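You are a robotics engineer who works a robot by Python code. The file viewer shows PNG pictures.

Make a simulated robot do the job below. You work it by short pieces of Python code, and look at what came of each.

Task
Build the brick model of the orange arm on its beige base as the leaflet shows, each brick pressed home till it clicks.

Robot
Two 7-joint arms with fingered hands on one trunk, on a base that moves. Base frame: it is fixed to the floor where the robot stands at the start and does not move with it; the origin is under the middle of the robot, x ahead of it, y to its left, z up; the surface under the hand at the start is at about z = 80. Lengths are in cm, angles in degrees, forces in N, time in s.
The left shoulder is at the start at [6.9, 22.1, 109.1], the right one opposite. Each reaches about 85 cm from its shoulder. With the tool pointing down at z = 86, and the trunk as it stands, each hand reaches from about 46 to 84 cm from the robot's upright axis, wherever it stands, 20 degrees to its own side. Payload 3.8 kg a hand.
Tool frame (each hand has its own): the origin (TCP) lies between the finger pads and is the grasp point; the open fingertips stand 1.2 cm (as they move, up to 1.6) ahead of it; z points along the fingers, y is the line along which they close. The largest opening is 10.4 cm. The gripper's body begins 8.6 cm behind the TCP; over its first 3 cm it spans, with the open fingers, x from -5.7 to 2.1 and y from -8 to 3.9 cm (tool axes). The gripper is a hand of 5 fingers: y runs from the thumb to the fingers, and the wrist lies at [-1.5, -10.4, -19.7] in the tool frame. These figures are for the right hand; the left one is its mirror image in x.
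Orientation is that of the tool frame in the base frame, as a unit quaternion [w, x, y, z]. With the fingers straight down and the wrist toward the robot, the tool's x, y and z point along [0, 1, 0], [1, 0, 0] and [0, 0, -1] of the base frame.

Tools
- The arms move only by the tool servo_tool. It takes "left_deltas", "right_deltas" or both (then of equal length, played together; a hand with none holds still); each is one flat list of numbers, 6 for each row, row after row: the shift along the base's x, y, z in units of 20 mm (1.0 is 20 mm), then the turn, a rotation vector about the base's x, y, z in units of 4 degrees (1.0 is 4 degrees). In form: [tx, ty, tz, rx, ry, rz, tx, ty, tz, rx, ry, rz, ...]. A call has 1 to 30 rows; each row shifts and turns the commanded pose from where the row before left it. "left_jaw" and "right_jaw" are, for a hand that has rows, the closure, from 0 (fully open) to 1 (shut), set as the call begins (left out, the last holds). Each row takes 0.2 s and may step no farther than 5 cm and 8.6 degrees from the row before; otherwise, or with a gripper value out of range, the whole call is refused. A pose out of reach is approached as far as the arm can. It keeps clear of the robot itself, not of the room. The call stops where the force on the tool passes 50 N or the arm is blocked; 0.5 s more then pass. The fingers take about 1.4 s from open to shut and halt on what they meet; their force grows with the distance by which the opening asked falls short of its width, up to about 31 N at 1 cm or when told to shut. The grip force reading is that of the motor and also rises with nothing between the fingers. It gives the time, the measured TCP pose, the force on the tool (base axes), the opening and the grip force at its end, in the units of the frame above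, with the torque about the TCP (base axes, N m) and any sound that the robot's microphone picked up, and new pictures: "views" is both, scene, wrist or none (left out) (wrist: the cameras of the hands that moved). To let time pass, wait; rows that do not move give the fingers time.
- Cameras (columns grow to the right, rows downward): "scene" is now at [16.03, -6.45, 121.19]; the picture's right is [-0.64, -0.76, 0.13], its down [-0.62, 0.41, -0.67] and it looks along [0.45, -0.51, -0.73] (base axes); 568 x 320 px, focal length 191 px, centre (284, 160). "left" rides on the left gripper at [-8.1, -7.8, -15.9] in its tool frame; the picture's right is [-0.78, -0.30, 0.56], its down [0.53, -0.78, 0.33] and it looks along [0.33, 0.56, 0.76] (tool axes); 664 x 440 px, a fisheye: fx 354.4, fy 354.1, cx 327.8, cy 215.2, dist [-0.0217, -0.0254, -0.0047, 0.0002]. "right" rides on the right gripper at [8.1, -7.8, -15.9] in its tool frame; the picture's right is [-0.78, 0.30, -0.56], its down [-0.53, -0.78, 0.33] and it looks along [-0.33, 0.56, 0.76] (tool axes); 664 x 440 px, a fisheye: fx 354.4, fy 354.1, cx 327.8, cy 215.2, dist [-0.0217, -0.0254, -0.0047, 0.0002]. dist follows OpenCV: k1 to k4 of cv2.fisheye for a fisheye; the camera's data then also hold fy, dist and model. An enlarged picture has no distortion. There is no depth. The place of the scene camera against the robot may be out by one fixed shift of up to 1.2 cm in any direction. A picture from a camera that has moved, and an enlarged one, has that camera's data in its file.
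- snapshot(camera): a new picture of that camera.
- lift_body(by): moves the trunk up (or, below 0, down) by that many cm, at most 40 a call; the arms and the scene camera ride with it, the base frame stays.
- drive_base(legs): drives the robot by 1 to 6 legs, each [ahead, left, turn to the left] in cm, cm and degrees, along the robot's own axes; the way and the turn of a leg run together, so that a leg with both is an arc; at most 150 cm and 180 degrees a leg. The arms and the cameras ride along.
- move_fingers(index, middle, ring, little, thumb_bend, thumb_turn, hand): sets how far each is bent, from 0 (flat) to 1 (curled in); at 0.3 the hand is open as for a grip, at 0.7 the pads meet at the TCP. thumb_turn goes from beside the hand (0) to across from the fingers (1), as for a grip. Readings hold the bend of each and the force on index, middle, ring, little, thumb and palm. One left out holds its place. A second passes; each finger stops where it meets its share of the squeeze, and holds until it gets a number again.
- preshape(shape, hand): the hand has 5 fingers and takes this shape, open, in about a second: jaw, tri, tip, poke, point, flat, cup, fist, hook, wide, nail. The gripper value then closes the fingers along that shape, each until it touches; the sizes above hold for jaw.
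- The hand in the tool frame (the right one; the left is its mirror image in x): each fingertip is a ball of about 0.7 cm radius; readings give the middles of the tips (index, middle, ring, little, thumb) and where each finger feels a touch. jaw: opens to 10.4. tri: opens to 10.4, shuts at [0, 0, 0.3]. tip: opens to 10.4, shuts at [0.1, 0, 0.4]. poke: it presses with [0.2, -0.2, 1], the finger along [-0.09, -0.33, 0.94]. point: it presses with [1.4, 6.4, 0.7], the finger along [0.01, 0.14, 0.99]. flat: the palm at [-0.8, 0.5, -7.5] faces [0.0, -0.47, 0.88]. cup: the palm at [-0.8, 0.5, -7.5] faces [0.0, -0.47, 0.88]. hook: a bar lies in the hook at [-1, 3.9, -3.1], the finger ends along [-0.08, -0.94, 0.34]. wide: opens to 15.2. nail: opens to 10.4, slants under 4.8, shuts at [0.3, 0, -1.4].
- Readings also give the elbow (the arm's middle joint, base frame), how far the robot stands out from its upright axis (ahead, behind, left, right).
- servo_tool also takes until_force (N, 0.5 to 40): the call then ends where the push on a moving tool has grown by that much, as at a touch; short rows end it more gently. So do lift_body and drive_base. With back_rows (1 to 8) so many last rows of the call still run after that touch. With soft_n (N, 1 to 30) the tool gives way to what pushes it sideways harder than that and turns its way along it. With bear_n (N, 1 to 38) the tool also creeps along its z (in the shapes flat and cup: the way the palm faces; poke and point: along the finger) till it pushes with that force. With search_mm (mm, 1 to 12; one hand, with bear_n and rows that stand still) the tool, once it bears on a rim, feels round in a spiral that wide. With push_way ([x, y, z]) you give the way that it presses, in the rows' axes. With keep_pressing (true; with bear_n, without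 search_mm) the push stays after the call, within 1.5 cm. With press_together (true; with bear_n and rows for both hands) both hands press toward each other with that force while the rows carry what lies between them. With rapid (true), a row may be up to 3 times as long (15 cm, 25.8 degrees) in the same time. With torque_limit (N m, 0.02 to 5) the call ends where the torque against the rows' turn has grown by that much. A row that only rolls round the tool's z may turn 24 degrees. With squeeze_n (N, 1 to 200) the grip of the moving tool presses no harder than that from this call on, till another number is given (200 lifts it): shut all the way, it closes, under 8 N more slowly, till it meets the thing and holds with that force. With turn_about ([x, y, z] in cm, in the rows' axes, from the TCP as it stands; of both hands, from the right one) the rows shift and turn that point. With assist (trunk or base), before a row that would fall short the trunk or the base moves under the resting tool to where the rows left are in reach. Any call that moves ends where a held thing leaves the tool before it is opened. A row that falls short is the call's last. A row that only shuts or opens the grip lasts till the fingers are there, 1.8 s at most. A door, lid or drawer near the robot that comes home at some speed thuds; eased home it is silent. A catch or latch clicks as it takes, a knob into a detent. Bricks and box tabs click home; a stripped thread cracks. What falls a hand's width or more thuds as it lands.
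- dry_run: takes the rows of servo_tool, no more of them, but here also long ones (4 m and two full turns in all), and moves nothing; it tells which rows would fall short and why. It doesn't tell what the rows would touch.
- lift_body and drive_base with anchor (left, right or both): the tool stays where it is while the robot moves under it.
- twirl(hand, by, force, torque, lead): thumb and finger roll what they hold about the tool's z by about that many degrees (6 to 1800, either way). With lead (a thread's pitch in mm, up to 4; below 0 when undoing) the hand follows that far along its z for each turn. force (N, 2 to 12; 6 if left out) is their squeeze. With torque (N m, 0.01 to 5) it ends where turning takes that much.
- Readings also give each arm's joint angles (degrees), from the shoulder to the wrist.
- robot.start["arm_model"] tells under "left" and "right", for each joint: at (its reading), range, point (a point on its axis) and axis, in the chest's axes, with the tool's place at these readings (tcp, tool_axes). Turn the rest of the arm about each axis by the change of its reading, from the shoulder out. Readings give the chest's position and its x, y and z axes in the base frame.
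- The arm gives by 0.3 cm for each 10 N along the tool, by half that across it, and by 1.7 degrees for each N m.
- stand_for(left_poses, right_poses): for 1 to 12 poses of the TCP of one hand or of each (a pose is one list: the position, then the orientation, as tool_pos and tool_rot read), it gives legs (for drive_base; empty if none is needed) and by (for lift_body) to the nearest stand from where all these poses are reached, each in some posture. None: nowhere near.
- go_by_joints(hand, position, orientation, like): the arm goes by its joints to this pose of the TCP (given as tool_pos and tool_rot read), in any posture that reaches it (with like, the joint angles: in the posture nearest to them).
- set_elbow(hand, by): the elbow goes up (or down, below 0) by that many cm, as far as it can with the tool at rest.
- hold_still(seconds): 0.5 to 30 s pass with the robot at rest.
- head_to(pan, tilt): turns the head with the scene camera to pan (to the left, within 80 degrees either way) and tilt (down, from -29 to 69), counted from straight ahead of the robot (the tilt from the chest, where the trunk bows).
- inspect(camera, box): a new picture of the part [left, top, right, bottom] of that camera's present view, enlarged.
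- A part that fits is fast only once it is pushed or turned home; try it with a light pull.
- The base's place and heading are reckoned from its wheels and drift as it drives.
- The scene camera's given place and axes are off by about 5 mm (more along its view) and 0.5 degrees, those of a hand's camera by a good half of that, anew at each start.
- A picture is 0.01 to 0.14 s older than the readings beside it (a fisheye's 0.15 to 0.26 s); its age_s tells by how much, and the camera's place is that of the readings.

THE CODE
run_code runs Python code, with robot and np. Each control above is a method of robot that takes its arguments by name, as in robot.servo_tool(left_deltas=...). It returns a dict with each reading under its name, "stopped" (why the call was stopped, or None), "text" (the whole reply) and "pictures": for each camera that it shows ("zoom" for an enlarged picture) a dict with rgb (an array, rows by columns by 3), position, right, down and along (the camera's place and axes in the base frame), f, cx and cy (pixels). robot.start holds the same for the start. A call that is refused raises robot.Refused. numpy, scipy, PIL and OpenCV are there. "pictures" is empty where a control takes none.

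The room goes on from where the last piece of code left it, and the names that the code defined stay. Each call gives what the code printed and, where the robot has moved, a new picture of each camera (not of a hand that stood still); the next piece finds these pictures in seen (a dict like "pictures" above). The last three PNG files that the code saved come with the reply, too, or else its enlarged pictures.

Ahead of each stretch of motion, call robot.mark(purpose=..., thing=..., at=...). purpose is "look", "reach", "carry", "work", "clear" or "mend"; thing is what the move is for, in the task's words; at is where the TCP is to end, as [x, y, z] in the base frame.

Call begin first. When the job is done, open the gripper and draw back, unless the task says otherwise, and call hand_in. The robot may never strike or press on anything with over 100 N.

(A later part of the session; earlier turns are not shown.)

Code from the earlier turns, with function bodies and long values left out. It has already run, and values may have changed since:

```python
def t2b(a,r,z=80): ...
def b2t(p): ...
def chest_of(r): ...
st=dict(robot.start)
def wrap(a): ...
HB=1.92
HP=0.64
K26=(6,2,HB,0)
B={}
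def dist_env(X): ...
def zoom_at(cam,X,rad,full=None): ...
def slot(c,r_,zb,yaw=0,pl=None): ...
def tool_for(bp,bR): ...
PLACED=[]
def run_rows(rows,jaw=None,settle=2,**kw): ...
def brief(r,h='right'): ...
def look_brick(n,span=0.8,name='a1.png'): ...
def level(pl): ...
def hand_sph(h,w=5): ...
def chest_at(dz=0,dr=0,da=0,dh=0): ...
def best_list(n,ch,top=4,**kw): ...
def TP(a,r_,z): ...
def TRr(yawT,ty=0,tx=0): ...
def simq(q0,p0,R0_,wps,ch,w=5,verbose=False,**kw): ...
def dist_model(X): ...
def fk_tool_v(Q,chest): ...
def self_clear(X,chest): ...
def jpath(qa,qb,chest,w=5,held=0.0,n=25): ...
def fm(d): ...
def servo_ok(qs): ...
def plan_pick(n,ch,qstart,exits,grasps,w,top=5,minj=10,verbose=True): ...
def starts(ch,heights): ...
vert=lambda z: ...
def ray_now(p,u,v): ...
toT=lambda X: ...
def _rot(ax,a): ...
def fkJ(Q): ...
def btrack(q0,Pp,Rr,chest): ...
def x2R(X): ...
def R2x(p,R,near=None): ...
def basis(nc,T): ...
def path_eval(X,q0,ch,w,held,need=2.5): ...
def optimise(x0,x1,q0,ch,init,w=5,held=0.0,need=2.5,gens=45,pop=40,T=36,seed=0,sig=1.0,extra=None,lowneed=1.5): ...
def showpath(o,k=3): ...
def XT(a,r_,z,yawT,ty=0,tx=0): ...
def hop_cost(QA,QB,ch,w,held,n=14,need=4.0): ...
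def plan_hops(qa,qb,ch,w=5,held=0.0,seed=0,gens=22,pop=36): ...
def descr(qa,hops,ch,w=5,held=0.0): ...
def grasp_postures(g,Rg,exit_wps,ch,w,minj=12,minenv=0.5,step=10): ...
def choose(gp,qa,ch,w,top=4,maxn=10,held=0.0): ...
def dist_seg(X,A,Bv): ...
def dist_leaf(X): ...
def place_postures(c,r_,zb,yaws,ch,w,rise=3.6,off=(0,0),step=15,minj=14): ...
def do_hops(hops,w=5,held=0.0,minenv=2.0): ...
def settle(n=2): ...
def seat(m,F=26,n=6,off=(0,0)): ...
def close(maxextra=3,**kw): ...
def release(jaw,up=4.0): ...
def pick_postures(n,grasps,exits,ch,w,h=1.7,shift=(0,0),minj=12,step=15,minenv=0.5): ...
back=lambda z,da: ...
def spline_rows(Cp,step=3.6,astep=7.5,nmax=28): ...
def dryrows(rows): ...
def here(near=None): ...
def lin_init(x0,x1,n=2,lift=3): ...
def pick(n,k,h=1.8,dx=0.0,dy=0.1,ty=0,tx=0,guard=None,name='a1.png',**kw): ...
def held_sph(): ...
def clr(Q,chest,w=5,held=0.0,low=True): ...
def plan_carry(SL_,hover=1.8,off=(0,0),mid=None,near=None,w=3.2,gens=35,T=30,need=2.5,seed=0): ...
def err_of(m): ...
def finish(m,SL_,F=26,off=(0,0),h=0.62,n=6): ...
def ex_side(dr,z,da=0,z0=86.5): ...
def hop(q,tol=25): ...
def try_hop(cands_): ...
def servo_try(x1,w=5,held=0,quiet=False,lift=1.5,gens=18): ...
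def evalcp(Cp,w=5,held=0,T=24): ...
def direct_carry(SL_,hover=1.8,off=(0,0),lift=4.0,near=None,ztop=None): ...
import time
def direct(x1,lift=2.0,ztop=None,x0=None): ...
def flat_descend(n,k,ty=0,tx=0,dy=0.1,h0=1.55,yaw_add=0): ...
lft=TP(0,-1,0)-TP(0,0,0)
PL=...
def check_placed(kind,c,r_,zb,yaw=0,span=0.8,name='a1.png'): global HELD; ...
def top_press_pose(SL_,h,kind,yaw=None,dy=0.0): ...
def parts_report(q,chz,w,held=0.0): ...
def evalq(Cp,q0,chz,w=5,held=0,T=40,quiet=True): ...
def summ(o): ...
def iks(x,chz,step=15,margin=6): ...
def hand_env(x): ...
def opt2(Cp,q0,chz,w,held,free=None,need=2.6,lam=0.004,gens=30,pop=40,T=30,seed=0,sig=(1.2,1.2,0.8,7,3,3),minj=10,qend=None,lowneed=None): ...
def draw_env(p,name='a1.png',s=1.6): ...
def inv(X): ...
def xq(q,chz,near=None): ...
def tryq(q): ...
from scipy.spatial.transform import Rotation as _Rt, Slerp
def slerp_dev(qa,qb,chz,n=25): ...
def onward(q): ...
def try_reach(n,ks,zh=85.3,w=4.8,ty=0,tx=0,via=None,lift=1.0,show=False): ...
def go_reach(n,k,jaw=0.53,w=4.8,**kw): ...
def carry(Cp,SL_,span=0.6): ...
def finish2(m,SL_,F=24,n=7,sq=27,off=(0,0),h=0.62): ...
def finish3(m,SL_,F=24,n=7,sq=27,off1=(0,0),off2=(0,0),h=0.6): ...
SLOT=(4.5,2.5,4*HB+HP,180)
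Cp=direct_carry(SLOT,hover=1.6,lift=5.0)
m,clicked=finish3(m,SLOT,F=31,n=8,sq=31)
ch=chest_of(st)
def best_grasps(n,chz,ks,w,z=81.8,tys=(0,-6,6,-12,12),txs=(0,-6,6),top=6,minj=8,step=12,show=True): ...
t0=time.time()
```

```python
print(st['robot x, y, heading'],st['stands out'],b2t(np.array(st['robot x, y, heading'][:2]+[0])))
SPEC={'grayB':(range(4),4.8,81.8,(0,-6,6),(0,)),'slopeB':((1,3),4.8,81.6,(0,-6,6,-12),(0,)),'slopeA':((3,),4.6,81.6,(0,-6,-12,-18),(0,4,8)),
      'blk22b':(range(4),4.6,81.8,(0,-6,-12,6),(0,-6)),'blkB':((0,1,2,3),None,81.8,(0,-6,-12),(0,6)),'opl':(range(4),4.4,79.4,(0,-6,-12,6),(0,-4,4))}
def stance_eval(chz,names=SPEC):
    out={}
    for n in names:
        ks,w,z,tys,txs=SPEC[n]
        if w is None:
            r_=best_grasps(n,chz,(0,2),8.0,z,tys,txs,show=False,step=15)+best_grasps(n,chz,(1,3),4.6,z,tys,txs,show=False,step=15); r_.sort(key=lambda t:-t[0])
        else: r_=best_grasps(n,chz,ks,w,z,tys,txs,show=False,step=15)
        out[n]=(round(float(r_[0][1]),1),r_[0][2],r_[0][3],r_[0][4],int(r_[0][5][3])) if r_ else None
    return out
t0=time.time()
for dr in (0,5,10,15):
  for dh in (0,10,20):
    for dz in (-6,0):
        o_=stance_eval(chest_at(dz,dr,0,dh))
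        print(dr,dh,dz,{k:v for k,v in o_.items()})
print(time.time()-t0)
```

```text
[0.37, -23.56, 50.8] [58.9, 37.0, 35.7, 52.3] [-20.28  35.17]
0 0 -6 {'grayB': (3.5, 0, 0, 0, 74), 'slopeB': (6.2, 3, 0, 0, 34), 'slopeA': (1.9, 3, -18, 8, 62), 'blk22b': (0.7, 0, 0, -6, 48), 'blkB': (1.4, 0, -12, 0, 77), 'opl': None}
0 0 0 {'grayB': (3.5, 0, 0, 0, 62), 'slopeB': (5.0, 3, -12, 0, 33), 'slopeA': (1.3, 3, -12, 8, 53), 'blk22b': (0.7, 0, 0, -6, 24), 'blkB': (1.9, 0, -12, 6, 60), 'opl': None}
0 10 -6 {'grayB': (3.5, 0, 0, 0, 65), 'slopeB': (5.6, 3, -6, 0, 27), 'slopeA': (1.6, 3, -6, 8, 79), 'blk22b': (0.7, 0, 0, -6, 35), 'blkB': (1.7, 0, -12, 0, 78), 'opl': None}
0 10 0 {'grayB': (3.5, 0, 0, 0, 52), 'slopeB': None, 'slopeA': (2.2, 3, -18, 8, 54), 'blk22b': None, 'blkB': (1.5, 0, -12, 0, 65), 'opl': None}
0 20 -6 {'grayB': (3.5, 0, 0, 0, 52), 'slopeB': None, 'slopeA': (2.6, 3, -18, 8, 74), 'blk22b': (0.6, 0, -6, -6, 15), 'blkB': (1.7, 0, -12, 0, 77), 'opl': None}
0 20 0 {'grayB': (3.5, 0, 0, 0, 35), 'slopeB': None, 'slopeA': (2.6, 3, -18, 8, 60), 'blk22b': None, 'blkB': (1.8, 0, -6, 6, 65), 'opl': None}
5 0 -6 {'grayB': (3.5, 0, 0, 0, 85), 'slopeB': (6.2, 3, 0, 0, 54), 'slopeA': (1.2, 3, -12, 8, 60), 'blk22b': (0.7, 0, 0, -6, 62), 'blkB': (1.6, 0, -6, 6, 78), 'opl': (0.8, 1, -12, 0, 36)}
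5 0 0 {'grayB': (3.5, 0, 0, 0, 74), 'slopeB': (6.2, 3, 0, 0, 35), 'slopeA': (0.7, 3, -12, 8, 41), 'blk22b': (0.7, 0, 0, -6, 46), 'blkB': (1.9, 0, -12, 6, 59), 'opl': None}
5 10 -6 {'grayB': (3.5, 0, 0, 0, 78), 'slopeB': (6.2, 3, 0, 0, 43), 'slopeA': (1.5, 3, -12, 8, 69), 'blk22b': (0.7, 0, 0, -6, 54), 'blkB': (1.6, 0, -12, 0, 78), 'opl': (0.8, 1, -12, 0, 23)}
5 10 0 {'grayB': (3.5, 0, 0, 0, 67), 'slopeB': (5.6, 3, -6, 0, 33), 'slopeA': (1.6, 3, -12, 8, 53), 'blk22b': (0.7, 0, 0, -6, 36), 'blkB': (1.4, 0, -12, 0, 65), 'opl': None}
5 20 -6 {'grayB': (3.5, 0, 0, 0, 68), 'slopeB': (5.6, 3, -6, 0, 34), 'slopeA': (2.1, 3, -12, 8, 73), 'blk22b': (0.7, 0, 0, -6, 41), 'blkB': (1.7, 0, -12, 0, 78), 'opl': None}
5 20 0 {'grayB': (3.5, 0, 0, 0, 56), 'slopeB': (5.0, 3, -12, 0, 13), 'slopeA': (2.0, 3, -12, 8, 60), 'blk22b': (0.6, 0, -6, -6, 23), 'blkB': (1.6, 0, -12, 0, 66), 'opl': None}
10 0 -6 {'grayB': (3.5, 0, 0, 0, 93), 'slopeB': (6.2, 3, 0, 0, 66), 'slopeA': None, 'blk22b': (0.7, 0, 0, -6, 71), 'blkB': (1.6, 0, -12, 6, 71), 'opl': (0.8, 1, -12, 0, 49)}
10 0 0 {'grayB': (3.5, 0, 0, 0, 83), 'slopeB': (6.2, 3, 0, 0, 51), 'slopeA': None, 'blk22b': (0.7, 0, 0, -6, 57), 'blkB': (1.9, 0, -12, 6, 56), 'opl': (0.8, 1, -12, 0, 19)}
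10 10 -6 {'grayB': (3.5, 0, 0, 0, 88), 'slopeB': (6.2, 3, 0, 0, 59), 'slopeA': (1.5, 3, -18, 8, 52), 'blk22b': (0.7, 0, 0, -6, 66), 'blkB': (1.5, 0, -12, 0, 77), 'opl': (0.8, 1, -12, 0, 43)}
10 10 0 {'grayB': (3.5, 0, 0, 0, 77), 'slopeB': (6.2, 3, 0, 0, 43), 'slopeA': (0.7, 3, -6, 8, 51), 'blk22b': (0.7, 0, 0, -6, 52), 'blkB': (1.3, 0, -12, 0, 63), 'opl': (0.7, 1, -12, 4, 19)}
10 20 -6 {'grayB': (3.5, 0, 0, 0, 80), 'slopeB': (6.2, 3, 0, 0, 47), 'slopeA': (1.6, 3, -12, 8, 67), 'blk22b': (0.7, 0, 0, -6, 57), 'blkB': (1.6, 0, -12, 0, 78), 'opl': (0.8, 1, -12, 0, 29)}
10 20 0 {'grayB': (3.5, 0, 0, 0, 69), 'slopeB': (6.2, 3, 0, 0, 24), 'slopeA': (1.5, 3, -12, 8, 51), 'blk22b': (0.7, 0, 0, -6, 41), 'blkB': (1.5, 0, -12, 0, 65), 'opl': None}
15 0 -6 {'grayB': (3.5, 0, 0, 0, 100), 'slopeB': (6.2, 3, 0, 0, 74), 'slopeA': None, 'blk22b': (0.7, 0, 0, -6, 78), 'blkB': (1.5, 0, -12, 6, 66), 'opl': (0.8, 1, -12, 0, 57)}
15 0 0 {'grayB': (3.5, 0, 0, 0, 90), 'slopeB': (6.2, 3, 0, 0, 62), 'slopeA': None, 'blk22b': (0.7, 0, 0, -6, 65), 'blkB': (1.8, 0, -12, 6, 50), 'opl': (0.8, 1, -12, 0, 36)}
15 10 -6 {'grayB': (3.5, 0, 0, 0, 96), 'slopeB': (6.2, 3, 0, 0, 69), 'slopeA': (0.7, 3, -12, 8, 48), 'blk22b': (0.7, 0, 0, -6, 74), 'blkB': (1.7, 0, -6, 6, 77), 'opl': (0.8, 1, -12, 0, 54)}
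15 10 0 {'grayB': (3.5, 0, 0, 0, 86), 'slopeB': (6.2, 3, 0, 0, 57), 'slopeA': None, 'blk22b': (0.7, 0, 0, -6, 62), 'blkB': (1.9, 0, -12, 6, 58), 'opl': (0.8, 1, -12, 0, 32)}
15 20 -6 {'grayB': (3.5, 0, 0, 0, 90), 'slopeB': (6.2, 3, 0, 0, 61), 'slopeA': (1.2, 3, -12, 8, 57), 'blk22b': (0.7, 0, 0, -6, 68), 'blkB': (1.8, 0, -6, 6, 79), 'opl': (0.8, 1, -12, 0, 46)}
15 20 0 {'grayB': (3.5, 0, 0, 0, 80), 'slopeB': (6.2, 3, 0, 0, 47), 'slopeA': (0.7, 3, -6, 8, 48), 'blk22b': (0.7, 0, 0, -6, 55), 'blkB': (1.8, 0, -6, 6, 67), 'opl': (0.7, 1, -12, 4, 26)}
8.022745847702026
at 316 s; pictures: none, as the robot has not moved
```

```python
SPEC['opl']=((0,1),4.4,79.4,(0,-6,-12,-18,-24),(0,-4,4))
SPEC['blk22b']=((0,1),4.4,81.8,(0,-6,-12,-18,6),(0,-6,6))
def stance_eval2(chz):
    out={}
    for n in ('slopeA','blkB','opl','blk22b'):
        ks,w,z,tys,txs=SPEC[n]
        r_=best_grasps(n,chz,(0,2) if w is None else ks,w or 8.0,z,tys,txs,show=False,step=12)
        r_.sort(key=lambda t:-(min(t[1],2.5)-0.02*abs(t[3])-0.04*abs(t[4])))
        out[n]=(round(float(r_[0][1]),1),r_[0][2],r_[0][3],r_[0][4],int(r_[0][5][3])) if r_ else None
    return out
for dr in (0,4,8):
  for dh in (-10,0,10):
    for dz in (-14,-10,-6):
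        print(dr,dh,dz,stance_eval2(chest_at(dz,dr,0,dh)))
```

```text
0 -10 -14 {'slopeA': (0.9, 3, -6, 8, 82), 'blkB': (1.9, 0, -12, 6, 84), 'opl': (1.8, 1, -24, 0, 64), 'blk22b': (0.8, 0, 0, -6, 69)}
0 -10 -10 {'slopeA': (1.0, 3, -18, 8, 61), 'blkB': (1.9, 0, -12, 6, 77), 'opl': (1.8, 1, -24, 0, 56), 'blk22b': (0.8, 0, 0, -6, 63)}
0 -10 -6 {'slopeA': (0.8, 3, -12, 8, 59), 'blkB': (1.3, 0, -12, 6, 69), 'opl': (1.8, 1, -24, 0, 46), 'blk22b': (0.8, 0, 0, -6, 54)}
0 0 -14 {'slopeA': (2.2, 3, -18, 8, 79), 'blkB': (1.9, 0, -12, 6, 87), 'opl': (1.8, 1, -24, 0, 59), 'blk22b': (0.8, 0, 0, -6, 63)}
0 0 -10 {'slopeA': (1.3, 3, -6, 8, 81), 'blkB': (1.9, 0, -12, 6, 81), 'opl': (1.8, 1, -24, 0, 52), 'blk22b': (0.8, 0, 0, -6, 57)}
0 0 -6 {'slopeA': (1.5, 3, -18, 8, 62), 'blkB': (1.9, 0, -12, 6, 74), 'opl': (1.8, 1, -24, 0, 41), 'blk22b': (0.8, 0, 0, -6, 48)}
0 10 -14 {'slopeA': (2.4, 3, -18, 8, 84), 'blkB': (1.9, 0, -12, 6, 87), 'opl': (2.0, 1, -24, -4, 43), 'blk22b': (0.8, 0, 0, -6, 52)}
0 10 -10 {'slopeA': (2.6, 3, -18, 8, 77), 'blkB': (1.8, 0, -6, 6, 85), 'opl': (1.8, 1, -24, 0, 42), 'blk22b': (0.8, 0, 0, -6, 46)}
0 10 -6 {'slopeA': (1.6, 3, -6, 8, 79), 'blkB': (1.9, 0, -6, 6, 79), 'opl': (1.2, 1, -24, 0, 27), 'blk22b': (0.8, 0, 0, -6, 35)}
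4 -10 -14 {'slopeA': (0.7, 3, -18, 8, 63), 'blkB': (1.9, 0, -12, 6, 83), 'opl': (1.8, 1, -24, 0, 71), 'blk22b': (1.2, 1, -18, 6, 32)}
4 -10 -10 {'slopeA': None, 'blkB': (1.3, 0, -6, 6, 81), 'opl': (1.8, 1, -24, 0, 64), 'blk22b': (0.8, 0, 0, -6, 71)}
4 -10 -6 {'slopeA': None, 'blkB': (1.3, 0, -12, 6, 68), 'opl': (1.8, 1, -24, 0, 54), 'blk22b': (0.8, 0, 0, -6, 63)}
4 0 -14 {'slopeA': (1.6, 3, -12, 8, 79), 'blkB': (1.9, 0, -12, 6, 87), 'opl': (1.8, 1, -24, 0, 68), 'blk22b': (0.8, 0, 0, -6, 72)}
4 0 -10 {'slopeA': (1.2, 3, -18, 8, 64), 'blkB': (1.9, 0, -12, 6, 80), 'opl': (1.8, 1, -24, 0, 61), 'blk22b': (0.8, 0, 0, -6, 67)}
4 0 -6 {'slopeA': (1.5, 3, -18, 8, 55), 'blkB': (1.9, 0, -12, 6, 73), 'opl': (1.8, 1, -24, 0, 52), 'blk22b': (0.8, 0, 0, -6, 59)}
4 10 -14 {'slopeA': (2.3, 3, -18, 8, 80), 'blkB': (1.9, 0, -12, 6, 88), 'opl': (1.8, 1, -24, 0, 61), 'blk22b': (0.8, 0, 0, -6, 64)}
4 10 -10 {'slopeA': (2.0, 3, -12, 8, 78), 'blkB': (1.8, 0, -6, 6, 86), 'opl': (1.8, 1, -24, 0, 54), 'blk22b': (0.8, 0, 0, -6, 59)}
4 10 -6 {'slopeA': (2.0, 3, -18, 8, 64), 'blkB': (1.9, 0, -6, 6, 80), 'opl': (1.8, 1, -24, 0, 44), 'blk22b': (0.8, 0, 0, -6, 51)}
8 -10 -14 {'slopeA': None, 'blkB': (1.9, 0, -12, 6, 81), 'opl': (1.8, 1, -24, 0, 77), 'blk22b': (1.3, 1, -18, 0, 39)}
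8 -10 -10 {'slopeA': None, 'blkB': None, 'opl': (1.8, 1, -24, 0, 69), 'blk22b': (1.3, 1, -18, 0, 25)}
8 -10 -6 {'slopeA': None, 'blkB': (1.2, 0, -12, 6, 65), 'opl': (1.8, 1, -24, 0, 61), 'blk22b': (1.2, 1, -18, 6, 23)}
8 0 -14 {'slopeA': (0.9, 3, -6, 8, 79), 'blkB': (1.9, 0, -12, 6, 86), 'opl': (1.8, 1, -24, 0, 74), 'blk22b': (1.3, 1, -18, 0, 23)}
8 0 -10 {'slopeA': (1.1, 3, -18, 8, 56), 'blkB': (1.9, 0, -12, 6, 79), 'opl': (1.8, 1, -24, 0, 68), 'blk22b': (1.2, 1, -18, 6, 30)}
8 0 -6 {'slopeA': (0.9, 3, -12, 8, 54), 'blkB': (1.3, 0, -6, 6, 77), 'opl': (1.8, 1, -24, 0, 59), 'blk22b': (0.8, 0, 0, -6, 68)}
8 10 -14 {'slopeA': (2.0, 3, -18, 8, 74), 'blkB': (1.9, 0, -12, 6, 88), 'opl': (1.8, 1, -24, 0, 69), 'blk22b': (0.8, 0, 0, -6, 73)}
8 10 -10 {'slopeA': (1.6, 3, -18, 8, 65), 'blkB': (1.8, 0, -6, 6, 86), 'opl': (1.8, 1, -24, 0, 63), 'blk22b': (0.8, 0, 0, -6, 69)}
8 10 -6 {'slopeA': (1.6, 3, -18, 8, 56), 'blkB': (1.9, 0, -6, 6, 80), 'opl': (1.8, 1, -24, 0, 54), 'blk22b': (0.8, 0, 0, -6, 62)}
at 316 s; pictures: none, as the robot has not moved
```

```python
def q_at(x,chz,like):
    Q=iks(x,chz,step=5,margin=3)
    return Q[np.argmin(np.abs(Q-np.array(like)).max(1))]
x0=here(180); qn=np.array(st['right_joint angles'])
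aG,rG,_=toT(B['grayB']['pos']); yG=B['grayB']['yaw']+20
for dz in (0,-6,-9):
    chz=chest_at(dz); q0=q_at(x0,chz,qn)
    for k in (1,2,3):
        yT=yG+90*k
        for ty in (0,):
            y0=x0[3]+20
            Cp=np.array([x0,XT(12,28,94,y0+(yT-y0)*0.1),XT(12,55,93,y0+(yT-y0)*0.35),XT(18,75,91,y0+(yT-y0)*0.6),XT(aG-5,rG+1.5,88,y0+(yT-y0)*0.95),XT(aG,rG,85,yT,ty),XT(aG,rG,81.8,yT,ty)])
            oo=evalq(Cp,q0,chz,4.8,0,T=50); print(dz,k,round(yT),summ(oo))
```

```text
0 1 94 env 2.7 self 12.8 mj 0 |q6| 30 err 13.08 step 19 [ 50.  58. -74.  91. -72.  75.  82.] -> [ -29.   70. -143.   27.  101.  115.   10.]
0 2 184 env 2.8 self 12.5 mj 2 |q6| 35 err 14.94 step 14 [ 50.  58. -74.  91. -72.  75.  82.] -> [  -5.   77. -142.   27.   35.   76.  -57.]
0 3 274 env -2.2 self 12.5 mj 18 |q6| 17 err 0.38 step 9 [ 50.  58. -74.  91. -72.  75.  82.] -> [  11.   87. -119.   70.  -81.   17.  -31.]
-6 1 94 env 3.7 self 12.6 mj -8 |q6| 41 err 15.06 step 37 [ 54.  63. -71. 100. -69.  78.  88.] -> [ 132.  122. -130.    2.  -54.  104.   33.]
-6 2 184 env 1.0 self 12.3 mj -8 |q6| 46 err 8.87 step 11 [ 54.  63. -71. 100. -69.  78.  88.] -> [ 145.  119. -135.    5. -118.   97.  -31.]
-6 3 274 env -2.1 self 12.4 mj 8 |q6| 21 err 0.36 step 9 [ 54.  63. -71. 100. -69.  78.  88.] -> [  26.  101. -127.   82.  -92.   21.  -29.]
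-9 1 94 env 6.9 self 12.5 mj 2 |q6| 44 err 5.26 step 10 [ 57.  66. -70. 103. -68.  80.  90.] -> [ 101.  145. -123.   27.  -43.   82.   53.]
-9 2 184 env 1.3 self 12.2 mj 1 |q6| 49 err 0.46 step 9 [ 57.  66. -70. 103. -68.  80.  90.] -> [ 139.  120. -143.   12. -105.   98.  -29.]
-9 3 274 env -2.2 self 12.4 mj 7 |q6| 26 err 3.06 step 9 [ 57.  66. -70. 103. -68.  80.  90.] -> [  33.  109. -128.   87.  -96.   26.  -32.]
at 316 s; pictures: none, as the robot has not moved
```

```python
chz=chest_at(-7)
def list_post(n,chz,k,w,ty=0,tx=0,z=81.8,step=20,minenv=1.0):
    b=B[n]; x=np.array([b['pos'][0],b['pos'][1],z,b['yaw']+90*k,ty,tx])
    Q=iks(x,chz,step=step,margin=5)
    if len(Q)==0: print(n,k,ty,tx,'no ik'); return []
    e=clr(Q,chz,w,0.0); ok=(e[0]>minenv)&(e[2]>3)
    print(n,'k',k,'yawT %.0f'%wrap(x[3]+20),ty,tx,'best env %.1f'%e[0].max())
    for q,ee in zip(Q[ok],e[0][ok]): print('     ',np.round(q),round(ee,1))
    return Q[ok]
for k,ty,tx in ((0,0,0),(1,0,0),(1,-10,0),(3,0,0),(3,0,-8),(3,10,0),(3,-12,0)): _=list_post('grayB',chz,k,4.8,ty,tx)
_=list_post('slopeB',chz,3,4.8)
```

```text
grayB k 0 yawT 4 0 0 best env 3.5
      [-49.   6.  84.  76.  71. -48. -35.] 3.5
      [-36.   6.  98.  76.  59. -58. -41.] 3.5
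      [-23.   9. 111.  76.  46. -67. -49.] 3.5
      [-11.  15. 124.  76.  33. -75. -59.] 3.5
      [ -1.  23. 136.  76.  19. -80. -69.] 3.5
      [ -49.    6.   84.   76. -109.   48.  145.] 3.5
      [ -36.    6.   98.   76. -121.   58.  139.] 3.5
      [ -23.    9.  111.   76. -134.   67.  131.] 3.5
      [ -11.   15.  124.   76. -147.   75.  121.] 3.5
grayB 1 0 0 no ik
grayB 1 -10 0 no ik
grayB k 3 yawT -86 0 0 best env -1.9
grayB k 3 yawT -86 0 -8 best env -2.6
grayB k 3 yawT -86 10 0 best env -1.2
grayB k 3 yawT -86 -12 0 best env -1.2
slopeB k 3 yawT 84 0 0 best env 6.1
      [ -56.   36.   64.   39.  111.  -82. -118.] 6.1
      [ -47.   34.   78.   39.   92.  -88. -117.] 6.1
      [ -39.   34.   93.   39.   72.  -95. -118.] 6.1
      [ -31.   35.  107.   39.   53. -100. -121.] 6.1
      [ -23.   38.  121.   39.   33. -105. -125.] 6.1
      [ -16.   42.  135.   39.   12. -107. -131.] 5.3
      [ -21.   73. -124.   39.  -88.  -90. -153.] 5.0
      [ -45.   75.  -82.   39. -107.  -84. -153.] 6.1
      [-56.  36.  64.  39. -69.  82.  62.] 6.1
      [-47.  34.  78.  39. -88.  88.  63.] 6.1
      [ -39.   34.   93.   39. -108.   95.   62.] 6.1
      [ -31.   35.  107.   39. -127.  100.   59.] 6.1
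      [ -23.   38.  121.   39. -147.  105.   55.] 6.1
      [ -21.   73. -124.   39.   92.   90.   27.] 5.0
      [-45.  75. -82.  39.  73.  84.  27.] 6.1
      [ 117.  140. -130.   39.  130.  -77. -121.] 6.1
      [ 164.  138.  -45.   39.   12. -107. -131.] 5.3
      [ 159.  107.   56.   39.  -88.  -90. -153.] 5.0
      [ 135.  105.   98.   39. -107.  -84. -153.] 6.1
      [ 113.  109.  137.   39. -126.  -78. -150.] 6.1
      [ 117.  140. -130.   39.  -50.   77.   59.] 6.1
      [159. 107.  56.  39.  92.  90.  27.] 5.0
      [135. 105.  98.  39.  73.  84.  27.] 6.1
      [113. 109. 137.  39.  54.  78.  30.] 6.1
at 316 s; pictures: none, as the robot has not moved
```

```python
y0=x0[3]+20; yT=yG
res={}
for dz in (0,-4):
    chz=chest_at(dz); q0=q_at(x0,chz,qn)
    for f1,f2,f3 in ((0.15,0.5,0.85),(0.3,0.7,0.95)):
        Cp=np.array([x0,XT(12,28,94,y0+(yT-y0)*f1),XT(13,55,93,y0+(yT-y0)*f2),XT(20,73,91,y0+(yT-y0)*f3),XT(aG-5,rG+1,88,y0+(yT-y0)*0.99),XT(aG,rG,85,yT),XT(aG,rG,81.8,yT)])
        oo=evalq(Cp,q0,chz,4.8,0,T=50); print(dz,f1,summ(oo))
        free=np.ones((7,6)); free[0]=0; free[-2:]=0
        oo=opt2(Cp,q0,chz,4.8,0,free=free,need=3.0,gens=25,T=45,sig=(2.5,2.5,1.5,14,4,4),lam=0.01,lowneed=1.5); res[dz,f1]=oo
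        print('   opt',round(oo['cost'],2),summ(oo))
```

```text
0 0.15 env 1.2 self 13.9 mj 0 |q6| 11 err 7.95 step 27 [ 50.  58. -74.  91. -72.  75.  82.] -> [ 103.  147. -147.   63.    7.   11.   85.]
   opt 2.66 env 3.2 self 16.2 mj 8 |q6| 43 err 0.40 step 10 [ 50.  58. -74.  91. -72.  75.  82.] -> [  -8.   73. -129.   63.  133.   58.   57.]
0 0.3 env 1.5 self 12.2 mj 0 |q6| 6 err 8.08 step 41 [ 50.  58. -74.  91. -72.  75.  82.] -> [ 103.  147. -147.   63.    7.   11.   85.]
   opt 3.29 env 2.9 self 16.7 mj 8 |q6| 41 err 0.41 step 10 [ 50.  58. -74.  91. -72.  75.  82.] -> [  -8.   72. -130.   63.  133.   58.   57.]
-4 0.15 env 2.0 self 13.7 mj 0 |q6| 11 err 6.40 step 14 [ 53.  62. -72.  97. -70.  77.  86.] -> [  94.  147. -147.   71.   17.   11.   80.]
   opt 4.69 env 3.5 self 15.7 mj 0 |q6| 27 err 0.58 step 14 [ 53.  62. -72.  97. -70.  77.  86.] -> [   6.   77. -147.   71.  133.   63.   58.]
-4 0.3 env 3.5 self 12.0 mj 0 |q6| 10 err 1.71 step 38 [ 53.  62. -72.  97. -70.  77.  86.] -> [   2.   78. -141.   71.  131.   62.   57.]
   opt 4.87 env 3.5 self 14.7 mj 0 |q6| 23 err 0.64 step 18 [ 53.  62. -72.  97. -70.  77.  86.] -> [   6.   77. -147.   71.  133.   63.   58.]
at 316 s; pictures: none, as the robot has not moved
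```

```python
showpath(res[0,0.15],3)
# elbow-down route
ch=chest_of(st)
xpre=XT(aG-1,rG,86,yG)
Qp=iks(xpre,ch,step=15); e=clr(Qp,ch,4.8,0)
for q,e0,e2 in zip(Qp,e[0],e[2]):
    if e0>2.5 and e2>4 and q[5]>15 and q[4]<0:
        h=plan_hops(qn,q,ch,w=4.8); print(np.round(q),round(h[0],2)); descr(qn,h[1],ch,w=4.8)
```

```text
[12.3  8.9 93.7] [191.   1.  -1.] [ 50.  58. -74.  91. -72.  75.  82.] env 12.1 low 1.6
    [13.3 21.6 91.9] [177.   3.  -9.] [ 33.  81. -74. 105. -55.  59.  73.] env 4.1 low 3.4
    [14.2 32.7 90.8] [163.   4. -12.] [ 22.  97. -82. 111. -32.  46.  50.] env 3.4 low 6.6
    [15.2 42.4 90.2] [149.   6. -12.] [  20.  105. -100.  111.   -5.   43.   22.] env 4.4 low 6.1
    [16.3 50.4 90. ] [134.   6. -10.] [  24.  107. -119.  105.   17.   49.    2.] env 4.9 low 6.0
    [17.6 57.  90.1] [117.   7.  -8.] [  21.  102. -134.   97.   41.   62.  -10.] env 6.9 low 6.1
    [19.2 62.2 90.3] [100.   6.  -6.] [   8.   91. -138.   89.   65.   80.  -12.] env 5.9 low 6.4
    [21.3 66.2 90.6] [82.  6. -4.] [  -4.   82. -139.   83.   84.   93.   -3.] env 4.8 low 6.8
    [23.9 69.  90.9] [65.  5. -3.] [ -10.   78. -138.   80.   99.   97.   11.] env 4.4 low 7.2
    [26.8 70.9 91.1] [48.  5. -2.] [ -12.   78. -136.   80.  109.   95.   24.] env 4.6 low 7.4
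    [30.  72.2 90.9] [33.  4. -1.] [ -12.   81. -135.   81.  116.   89.   35.] env 5.6 low 7.3
    [33.  73.1 90.1] [21.  3. -1.] [  -9.   83. -133.   81.  121.   80.   43.] env 7.3 low 6.4
    [35.7 73.7 88.4] [12.  2. -0.] [  -8.   83. -132.   79.  125.   71.   49.] env 8.6 low 4.8
    [37.9 74.2 86.2] [ 7.  1. -0.] [  -7.   80. -130.   74.  128.   64.   53.] env 7.1 low 2.5
    [39.2 74.4 83.6] [ 4.  0. -0.] [  -7.   76. -130.   67.  131.   59.   55.] env 4.5 low -0.1
    [39.4 74.4 81.8] [4. 0. 0.] [  -8.   73. -129.   63.  133.   58.   57.] env 3.5 low -1.8
[ -54.    6.   73.   75. -102.   38.  146.] 6.51
   -> [-60.  35. 107. 109. -69.  85. 122.] [ 42.4  42.4 129.4] [ 86. -20. -16.] env 3.8 envmid 3.8 low 1.6 self 21.1 dev 11.4 sink 0.0 dq 176.1 L 71.5 tilt 28.9
   -> [ -54.    6.   73.   75. -102.   38.  146.] [38.4 74.4 86. ] [ 4. -0.  0.] env 4.2 envmid 4.2 low 2.4 self 10.3 dev 9.4 sink 0.0 dq 46.3 L 58.4 tilt 25.4
[ -44.    4.   84.   75. -112.   47.  142.] 6.1
   -> [-60.  43.  98. 114. -78.  92. 132.] [ 39.8  37.5 124.3] [ 95. -11.  -0.] env 4.2 envmid 4.2 low 1.6 self 23.0 dev 8.0 sink 0.0 dq 167.1 L 58.9 tilt 18.1
   -> [ -44.    4.   84.   75. -112.   47.  142.] [38.4 74.4 86. ] [ 4. -0.  0.] env 4.1 envmid 4.1 low 2.4 self 8.2 dev 11.4 sink 0.0 dq 45.0 L 59.5 tilt 11.8
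[ -35.    4.   95.   75. -121.   54.  137.] 5.72
   -> [-60.  45.  86. 120. -84.  96. 117.] [ 36.4  36.1 117.3] [119. -10.  14.] env 4.0 envmid 4.0 low 1.6 self 23.0 dev 6.1 sink 0.0 dq 154.8 L 50.1 tilt 17.4
   -> [ -35.    4.   95.   75. -121.   54.  137.] [38.4 74.4 86. ] [ 4. -0.  0.] env 4.0 envmid 4.0 low 2.4 self 6.8 dev 13.6 sink 0.0 dq 44.9 L 59.2 tilt 17.4
[ -25.    6.  106.   75. -130.   61.  132.] 5.53
   -> [-56.  46.  77. 119. -87. 108. 121.] [ 33.4  38.5 114. ] [122.   4.  21.] env 5.0 envmid 5.0 low 1.6 self 23.2 dev 4.7 sink 0.0 dq 146.6 L 46.3 tilt 21.3
   -> [ -25.    6.  106.   75. -130.   61.  132.] [38.4 74.4 86. ] [ 4. -0.  0.] env 4.0 envmid 4.0 low 2.4 self 6.4 dev 14.9 sink 0.0 dq 47.0 L 58.0 tilt 21.3
[ -16.    9.  116.   75. -140.   67.  125.] 5.6
   -> [-39.  40.  75. 119. -94. 108. 134.] [ 34.7  36.1 114.4] [103.   1.  12.] env 5.1 envmid 5.1 low 1.6 self 21.3 dev 8.5 sink 0.0 dq 143.9 L 49.7 tilt 12.0
   -> [ -16.    9.  116.   75. -140.   67.  125.] [38.4 74.4 86. ] [ 4. -0.  0.] env 3.9 envmid 3.9 low 2.4 self 7.4 dev 15.0 sink 0.0 dq 45.4 L 59.7 tilt 12.0
[  -8.   14.  126.   75. -149.   73.  117.] 5.82
   -> [ -25.   29.   64.  138. -137.  109.  166.] [ 36.1  34.3 114.2] [ 59. -16.  12.] env 4.0 envmid 4.0 low 1.6 self 16.6 dev 11.7 sink 0.0 dq 133.5 L 54.4 tilt 20.0
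   -> [  -8.   14.  126.   75. -149.   73.  117.] [38.4 74.4 86. ] [ 4. -0.  0.] env 3.8 envmid 3.8 low 2.4 self 9.5 dev 14.9 sink 0.0 dq 62.6 L 60.4 tilt 20.0
at 316 s; pictures: none, as the robot has not moved
```

```python
Cp=res[0,0.15]['Cp'].copy(); Cp[0]=here(180)
Cp=np.vstack([Cp[:-2],XT(aG-0.5,rG,86.5,yG),XT(aG,rG,85,yG)])
free=np.ones((7,6)); free[0]=0; free[-2:]=0
best=None
for sd_ in range(3):
    oo=opt2(Cp,qn,ch,4.8,0,free=free,need=4.8,gens=30,T=45,sig=(2,2,1.5,10,3,3),lam=0.01,lowneed=1.8,seed=sd_,minj=12)
    print(round(oo['cost'],2),summ(oo))
    if best is None or oo['cost']<best['cost']: best=oo
showpath(best,3)
rows=np.array(spline_rows(best['Cp'])).reshape(-1,6); print(len(rows)); dryrows(rows)
```

```text
0.83 env 4.8 self 13.5 mj 11 |q6| 40 err 0.36 step 10 [ 47.  56. -69.  90. -74.  77.  83.] -> [  -8.   81. -125.   71.  128.   58.   53.]
0.83 env 4.8 self 13.4 mj 12 |q6| 40 err 0.35 step 9 [ 47.  56. -69.  90. -74.  77.  83.] -> [  -9.   81. -125.   71.  128.   58.   53.]
0.83 env 4.8 self 13.4 mj 11 |q6| 40 err 0.34 step 9 [ 47.  56. -69.  90. -74.  77.  83.] -> [  -8.   81. -126.   71.  128.   58.   53.]
    [12.3  8.9 93.7] [191.   1.  -1.] [ 47.  56. -69.  90. -74.  77.  83.] env 11.9 low 1.6
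    [11.2 20.8 91.7] [179.   2. -10.] [ 30.  77. -69. 106. -60.  60.  76.] env 5.8 low 2.1
    [11.4 31.8 90.4] [169.   4. -13.] [ 17.  93. -75. 114. -41.  46.  57.] env 4.9 low 6.2
    [12.5 41.5 89.8] [158.   6. -12.] [ 13. 102. -89. 114. -16.  40.  29.] env 5.9 low 5.6
    [14.1 49.9 89.6] [144.   8. -10.] [  14.  105. -107.  109.    7.   44.    7.] env 5.2 low 5.5
    [15.9 56.7 89.6] [129.   9.  -8.] [  16.  102. -123.  100.   29.   55.   -7.] env 5.5 low 5.6
    [18.  62.1 89.9] [112.   9.  -7.] [   9.   94. -133.   90.   51.   72.  -12.] env 6.5 low 6.0
    [20.3 66.2 90.2] [93.  9. -5.] [  -3.   84. -135.   81.   73.   88.   -6.] env 5.2 low 6.4
    [22.9 69.2 90.6] [74.  8. -3.] [ -12.   78. -135.   76.   91.   97.    7.] env 5.1 low 6.8
    [25.8 71.2 90.8] [55.  7. -2.] [ -16.   77. -133.   76.  105.   97.   21.] env 5.2 low 7.1
    [28.8 72.6 90.7] [37.  6. -2.] [ -16.   78. -131.   78.  114.   92.   33.] env 5.9 low 7.0
    [31.9 73.4 90.1] [23.  4. -1.] [ -14.   81. -129.   81.  120.   83.   42.] env 7.5 low 6.5
    [34.8 74.  88.9] [13.  3. -1.] [ -12.   83. -127.   80.  123.   73.   47.] env 8.6 low 5.3
    [37.2 74.3 87.4] [ 7.  1. -0.] [ -10.   84. -126.   78.  126.   65.   50.] env 8.4 low 3.8
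    [38.9 74.4 85.9] [ 4.  0. -0.] [  -9.   82. -125.   74.  128.   60.   52.] env 5.8 low 2.3
    [39.4 74.4 85. ] [4. 0. 0.] [  -9.   81. -125.   71.  128.   58.   53.] env 4.9 low 1.4
33
17 rows: every row is in reach
at 316 s; pictures: scene
```

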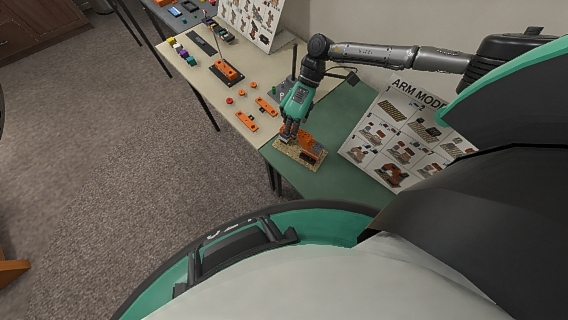

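```python
THING='gray 2x2 brick'
def rows_to_X(rows,x0):
    p=x0[:3].copy(); R=x2R(x0); out=[x0]
    for r_ in rows:
        p=p+r_[:3]*2; R=_Rt.from_rotvec(np.radians(r_[3:]*4)).as_matrix()@R; out.append(R2x(p,R,out[-1][3]))
    return np.array(out)
def eval_rows(rows,w,held=0,sub=2):
    X=rows_to_X(rows,here()); t=np.linspace(0,len(X)-1,sub*(len(X)-1)+1)
    X=np.stack([np.interp(t,np.arange(len(X)),X[:,j]) for j in range(6)],1)
    Q,err,env,low,sc,mj=path_eval(X[None],np.array(st['right_joint angles'],float),chest_of(st),w,held)
    return dict(X=X,Q=Q[0],env=env[0],low=low[0],mj=mj[0],err=err.max(),sc=sc.min())
def run_checked(rows,splits,w,held=0,minenv=2.5,jaw=None,**kw):
    b_=[0]+list(splits)+[len(rows)]
    for i in range(len(b_)-1):
        oo=eval_rows(rows[b_[i]:],w,held); print('   rest:',summ(oo))
        if oo['env'][min(3,len(oo['env'])-1):].min()<minenv or oo['err']>1.0: print('HALT'); return False
        r=run_rows(rows[b_[i]:b_[i+1]],jaw=jaw if i==0 else None,settle=2 if i==len(b_)-2 else 0,**kw)
        if r['stopped']: return False
    return True
robot.mark(purpose='reach',thing=THING,at=[float(v) for v in B['grayB']['pos']+np.array([0,0,1.8])])
ok=run_checked(rows,[13],4.8,jaw=0.53)
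if ok: _=look_brick('grayB',span=1.2)
```

```text
rest: env 4.8 self 13.4 mj 11 |q6| 40 err 0.17 step 5 [ 47.  56. -69.  90. -74.  77.  83.] -> [  -9.   81. -125.   71.  128.   58.   53.]
pos [27.29, -50.62, 89.34] ypr [120.02  -9.59   7.79] F [0.7, 0.4, 0.0] T [-0.01, -0.04, 0.0] w 4.93 ff [0.1, 0.0, 0.1, 0.0, 0.1, 0.0] q [18.2, 105.9, -113.6, 108.2, 10.5, 44.9, 3.4] t 319.9
   stopped: None {}
   rest: env 4.8 self 18.5 mj 11 |q6| 45 err 0.17 step 5 [  18.  105. -114.  107.   11.   45.    3.] -> [  -8.   80. -125.   71.  128.   58.   53.]
pos [42.62, -80.83, 84.9] ypr [-15.85   0.25   0.05] F [0.8, -0.3, 0.7] T [0.0, 0.0, -0.01] w 4.93 ff [0.1, 0.0, 0.0, 0.0, 0.0, 0.0] q [-20.4, 81.3, -110.7, 70.4, 125.8, 56.4, 52.6] t 324.4
   stopped: None {'right_mean force': [0.25, -0.68, -0.29]}
grayB [ 42.94 -80.77  79.94] moved [ 0.14 -0.04  0.04] yaw -16.03 was -16.07 {'n': 294, 'N': 309, 'mad': 0.0047, 'sh': 0.025, 's': 0.63}
at 324 s; pictures: scene, right, a1.png
```

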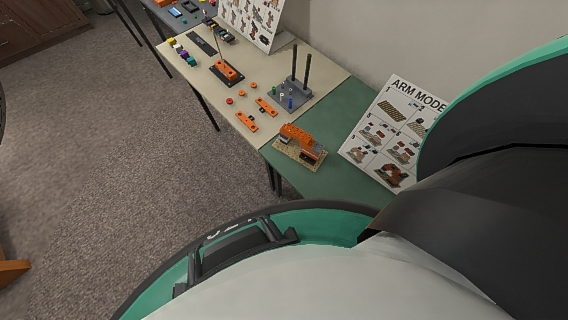

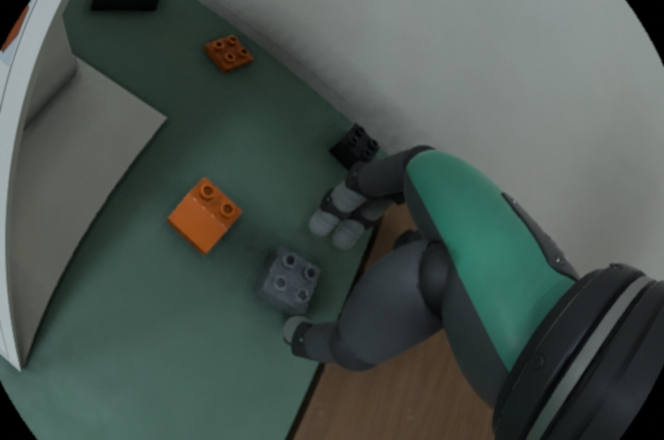

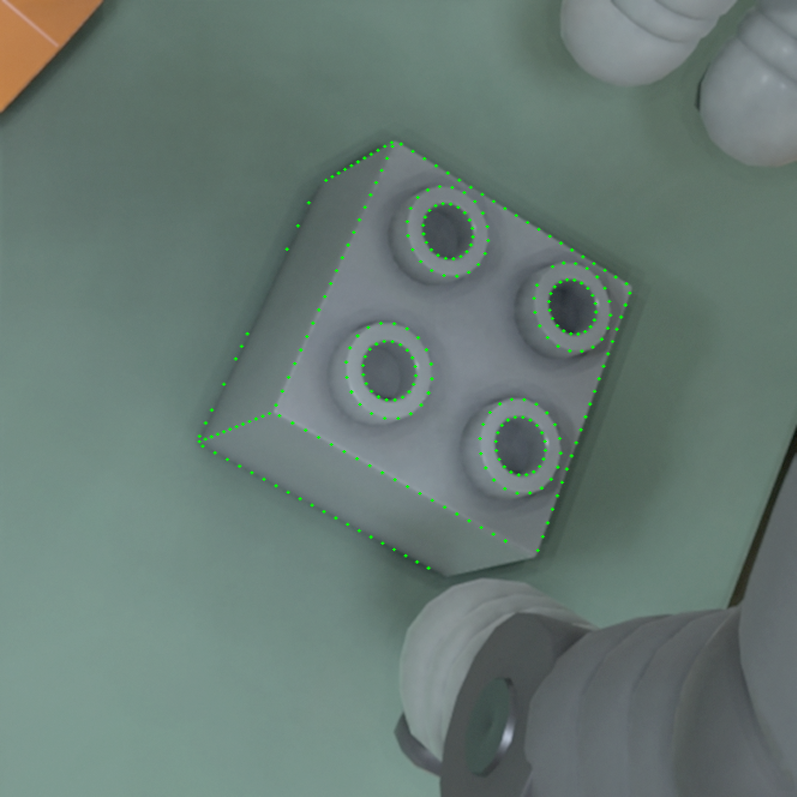

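```python
_=look_brick('slopeB',span=1.2,name='a2.png'); _=look_brick('opl',span=1.2,name='a3.png'); _=look_brick('blk22b',span=1.2,name='a4.png')
for n in ('slopeB','opl','blk22b'): print(n,toT(B[n]['pos']),B[n]['yaw']+20)
zW1=zoom_at('right',inv(t2b(58,68,81)),9.0); draw_env(zW1,'a1.png',s=1.3)
```

```text
slopeB [ 45.6  -74.72  79.82] moved [ 0.19 -0.05 -0.12] yaw 153.62 was 153.58 {'n': 161, 'N': 163, 'mad': 0.0049, 'sh': 0.016, 's': 0.7}
opl [ 60.46 -72.77  79.91] moved [ 0.11 -0.05  0.07] yaw -35.09 was -35.15 {'n': 264, 'N': 270, 'mad': 0.0047, 'sh': 0.024, 's': 0.8}
blk22b [ 55.76 -85.71  79.88] moved [ 0.31 -0.08 -0.04] yaw -26.99 was -28.05 {'n': 218, 'N': 223, 'mad': 0.0049, 'sh': 0.027, 's': 0.56}
slopeB [39.96 67.82 79.82] 173.62266862701705
opl [53.22 60.84 79.91] -15.090949130800574
blk22b [53.31 74.6  79.88] -6.988661685967891
at 324 s; pictures: a3.png, a4.png, a1.png
```

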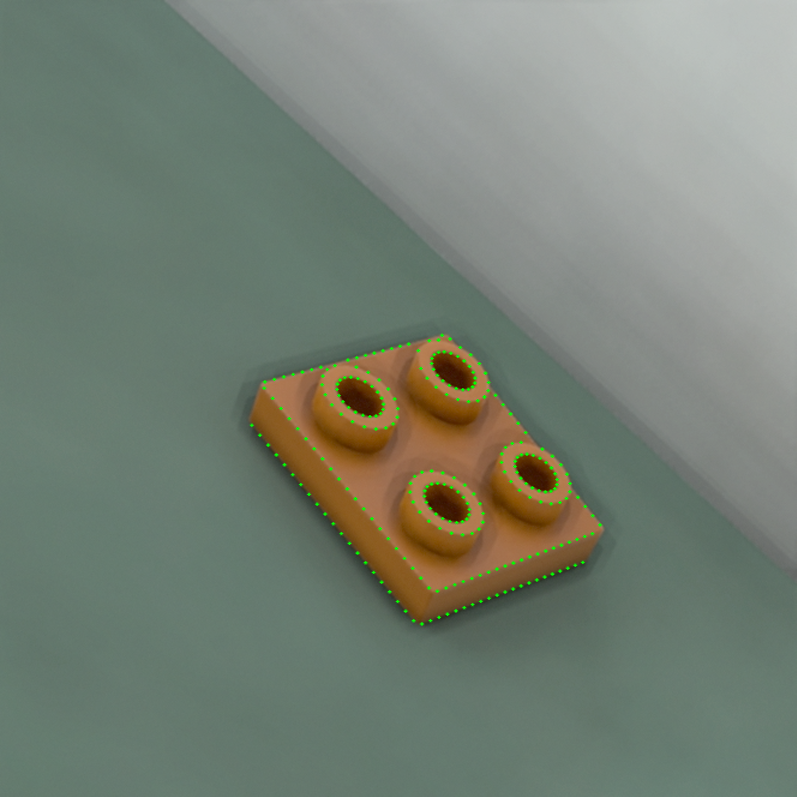

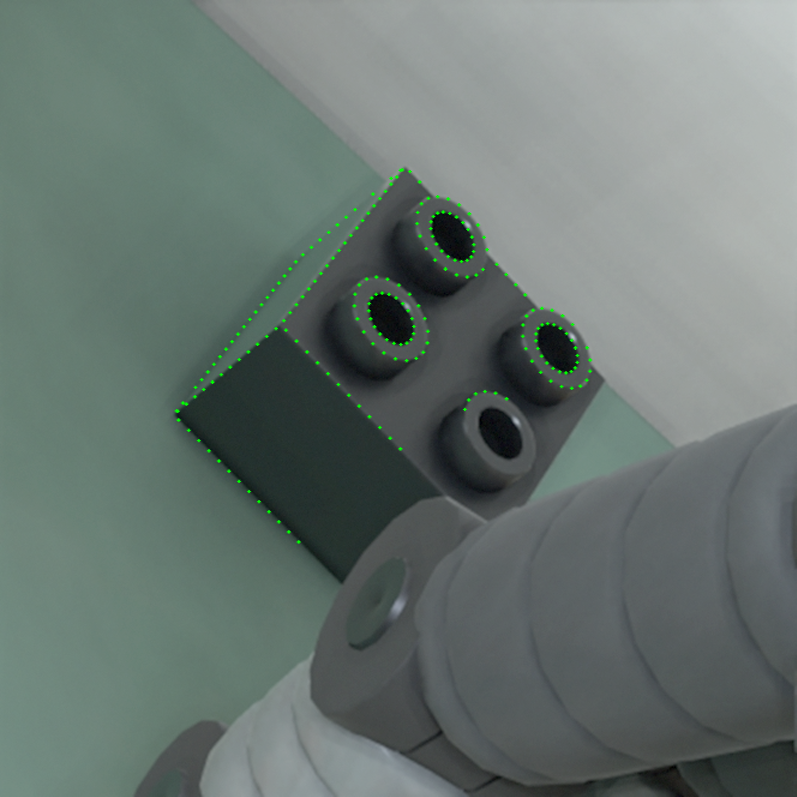

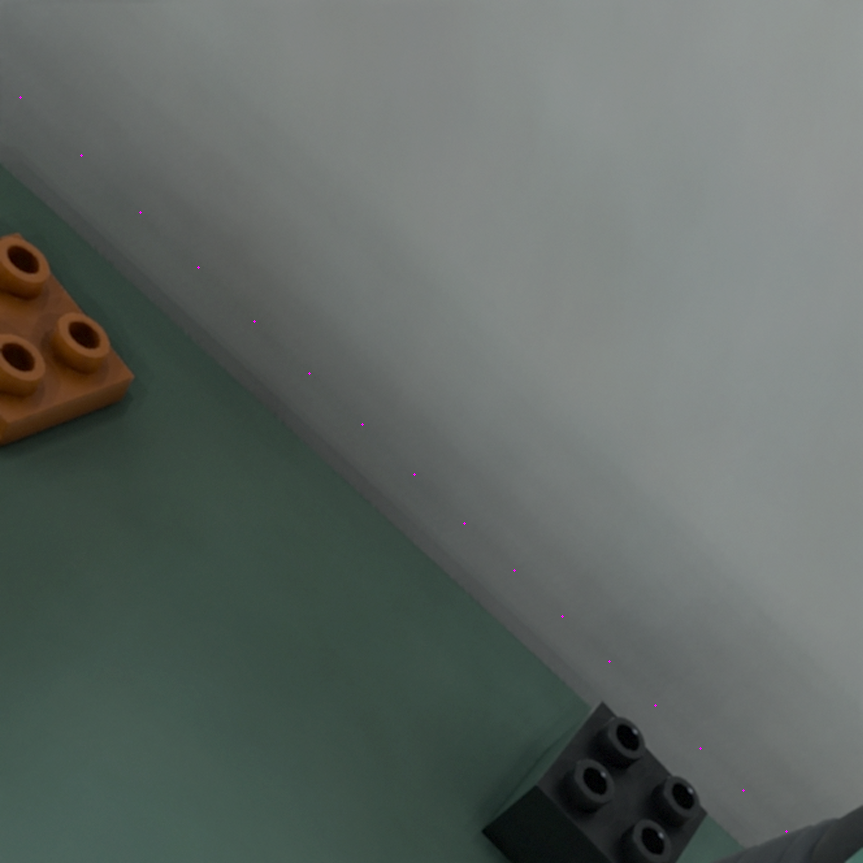

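```python
CpG=best['Cp'].copy()
_=pick('grayB',0,h=1.8,dx=0.0,squeeze_n=22)
SLOT=(9.5,2.5,4*HB+HP,270)
bp,bR=slot(*SLOT,pl=level(PL)); tp,tR=tool_for(bp+np.array([0,0,1.6])+PL[1][:,0]*0.0,bR); xh=R2x(tp,tR,170); print(xh)
x0=here(0); a_=x0.copy(); a_[2]+=4; c_=xh.copy(); c_[2]+=2.2; c_[:3]+=-lft*2.0
Cp=np.vstack([x0,a_,CpG[4],CpG[3],CpG[2],CpG[1],c_,xh]); Cp[5,2]=max(Cp[5,2],92.5)
free=np.ones((8,6)); free[0]=0; free[1]=0.2; free[-2]=0.3; free[-1]=0
oo=opt2(Cp,st['right_joint angles'],ch,3.2,2.0,free=free,need=4.5,gens=25,T=50,sig=(2,2,1.5,10,3,3),lam=0.01,lowneed=1.8,minj=12)
print(round(oo['cost'],2),summ(oo)); showpath(oo,3)
```

```text
sim rows 2 err 0.01 jm 37 maxstep 4 arm clr 10.4 hand clr 3.3 self True qend [ -20.   75. -110.   63.  127.   54.   53.]
pos [43.1, -80.95, 81.66] ypr [-15.85   0.23  -0.11] F [0.6, -0.8, -0.1] T [0.01, 0.03, -0.05] w 4.93 ff [0.0, 0.0, 0.0, 0.1, 0.0, 0.0] q [-20.3, 75.6, -109.6, 62.9, 126.6, 53.6, 53.4] t 325.3
   stopped: None {}
pos [43.08, -80.93, 81.68] ypr [-15.85   0.16  -0.02] F [0.4, 1.0, 0.7] T [0.0, 0.01, 0.03] w 2.58 ff [8.5, 6.5, 0.0, 0.0, 15.0, 0.1] q [-20.3, 75.7, -109.6, 63.0, 126.7, 53.6, 53.3] t 326.8
   stopped: None {'right_mean force': [-0.26, -0.1, 0.21], 'right_touch': [[0.91, 1.36, 0.45], [-0.88, 1.43, 0.33], None, None, [-0.02, -1.71, 0.32]]}
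pos [43.08, -80.93, 81.68] ypr [-15.85   0.16  -0.02] F [0.9, 0.6, 0.5] T [-0.02, 0.0, 0.05] w 2.27 ff [11.8, 9.2, 0.0, 0.0, 20.9, 0.0] q [-20.3, 75.6, -109.6, 62.9, 126.7, 53.6, 53.3] t 327.6
   stopped: None {'right_mean force': [-0.2, -0.03, 0.18], 'right_touch': [[0.83, 1.39, 0.35], [-0.86, 1.58, 0.41], None, None, [0.02, -1.65, 0.29]]}
in hand [ 0.01 -0.21  1.67] world [ 42.88 -80.86  80.01] [-14.    -0.19  -1.46] {'n': 237, 'N': 247, 'mad': 0.0056, 'sh': 0.019} tips [[0.87, 1.8, 0.48], [-0.86, 1.91, 0.45], [-2.54, -0.54, -6.28], [-3.56, -0.68, -6.88], [0.03, -2.17, 0.26]]
[ 39.02 -17.76  92.13 170.05   1.44   0.4 ]
1.87 env 3.3 self 13.8 mj 18 |q6| 42 err 0.22 step 7 [ -20.   75. -110.   63.  127.   54.   53.] -> [ 18.  64. -43. 102. -83.  79.  82.]
    [39.8 74.5 81.7] [ 4. -0.  0.] [ -20.   75. -110.   63.  127.   54.   53.] env 3.3 low -2.5
    [38.6 74.6 85.9] [ 6.  1. -0.] [ -22.   82. -111.   73.  125.   60.   51.] env 6.5 low 1.7
    [36.1 74.2 89.1] [11.  2. -1.] [ -24.   85. -113.   80.  123.   70.   48.] env 9.3 low 4.9
    [32.8 73.6 91.2] [21.  4. -2.] [ -27.   84. -115.   82.  118.   81.   43.] env 8.0 low 7.0
    [29.3 72.6 92.2] [37.  6. -3.] [ -29.   81. -117.   79.  110.   92.   34.] env 6.5 low 7.9
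    [25.8 71.1 92.2] [58.  8. -3.] [ -29.   79. -118.   75.   98.   97.   20.] env 6.0 low 7.8
    [22.5 68.8 91.6] [81.  9. -4.] [ -25.   82. -119.   76.   81.   95.    4.] env 5.9 low 7.2
    [19.6 65.5 90.9] [103.  10.  -6.] [ -17.   88. -116.   82.   61.   83.   -9.] env 6.1 low 6.5
    [17.  60.9 90.3] [122.  10.  -8.] [ -11.   96. -109.   92.   43.   68.  -13.] env 7.5 low 5.8
    [14.9 55.2 89.9] [138.   9. -11.] [ -8. 102. -99. 102.  25.  54.  -8.] env 4.7 low 5.3
    [13.3 48.7 89.9] [151.   8. -13.] [ -7. 104. -86. 109.   8.  45.   5.] env 4.8 low 5.3
    [12.1 41.4 90.4] [159.   7. -14.] [ -8. 103. -71. 114. -10.  42.  24.] env 5.7 low 5.9
    [11.5 34.3 91.3] [166.   5. -15.] [ -8.  99. -56. 115. -27.  44.  44.] env 5.2 low 6.7
    [11.6 28.2 92.2] [172.   3. -13.] [ -5.  91. -45. 113. -45.  51.  63.] env 5.1 low 7.2
    [12.4 23.6 93.1] [178.   2.  -9.] [  2.  82. -40. 111. -61.  61.  76.] env 5.8 low 4.1
    [13.4 20.2 93.5] [183.   2.  -4.] [ 10.  74. -40. 108. -72.  70.  82.] env 7.3 low 2.4
    [14.  17.6 92.7] [189.   1.  -0.] [ 17.  66. -42. 104. -81.  77.  83.] env 9.3 low 1.7
    [14.  16.7 92.1] [190.   1.   0.] [ 18.  64. -43. 102. -83.  79.  82.] env 9.8 low 1.1
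at 328 s; pictures: scene, right, a1.png
```

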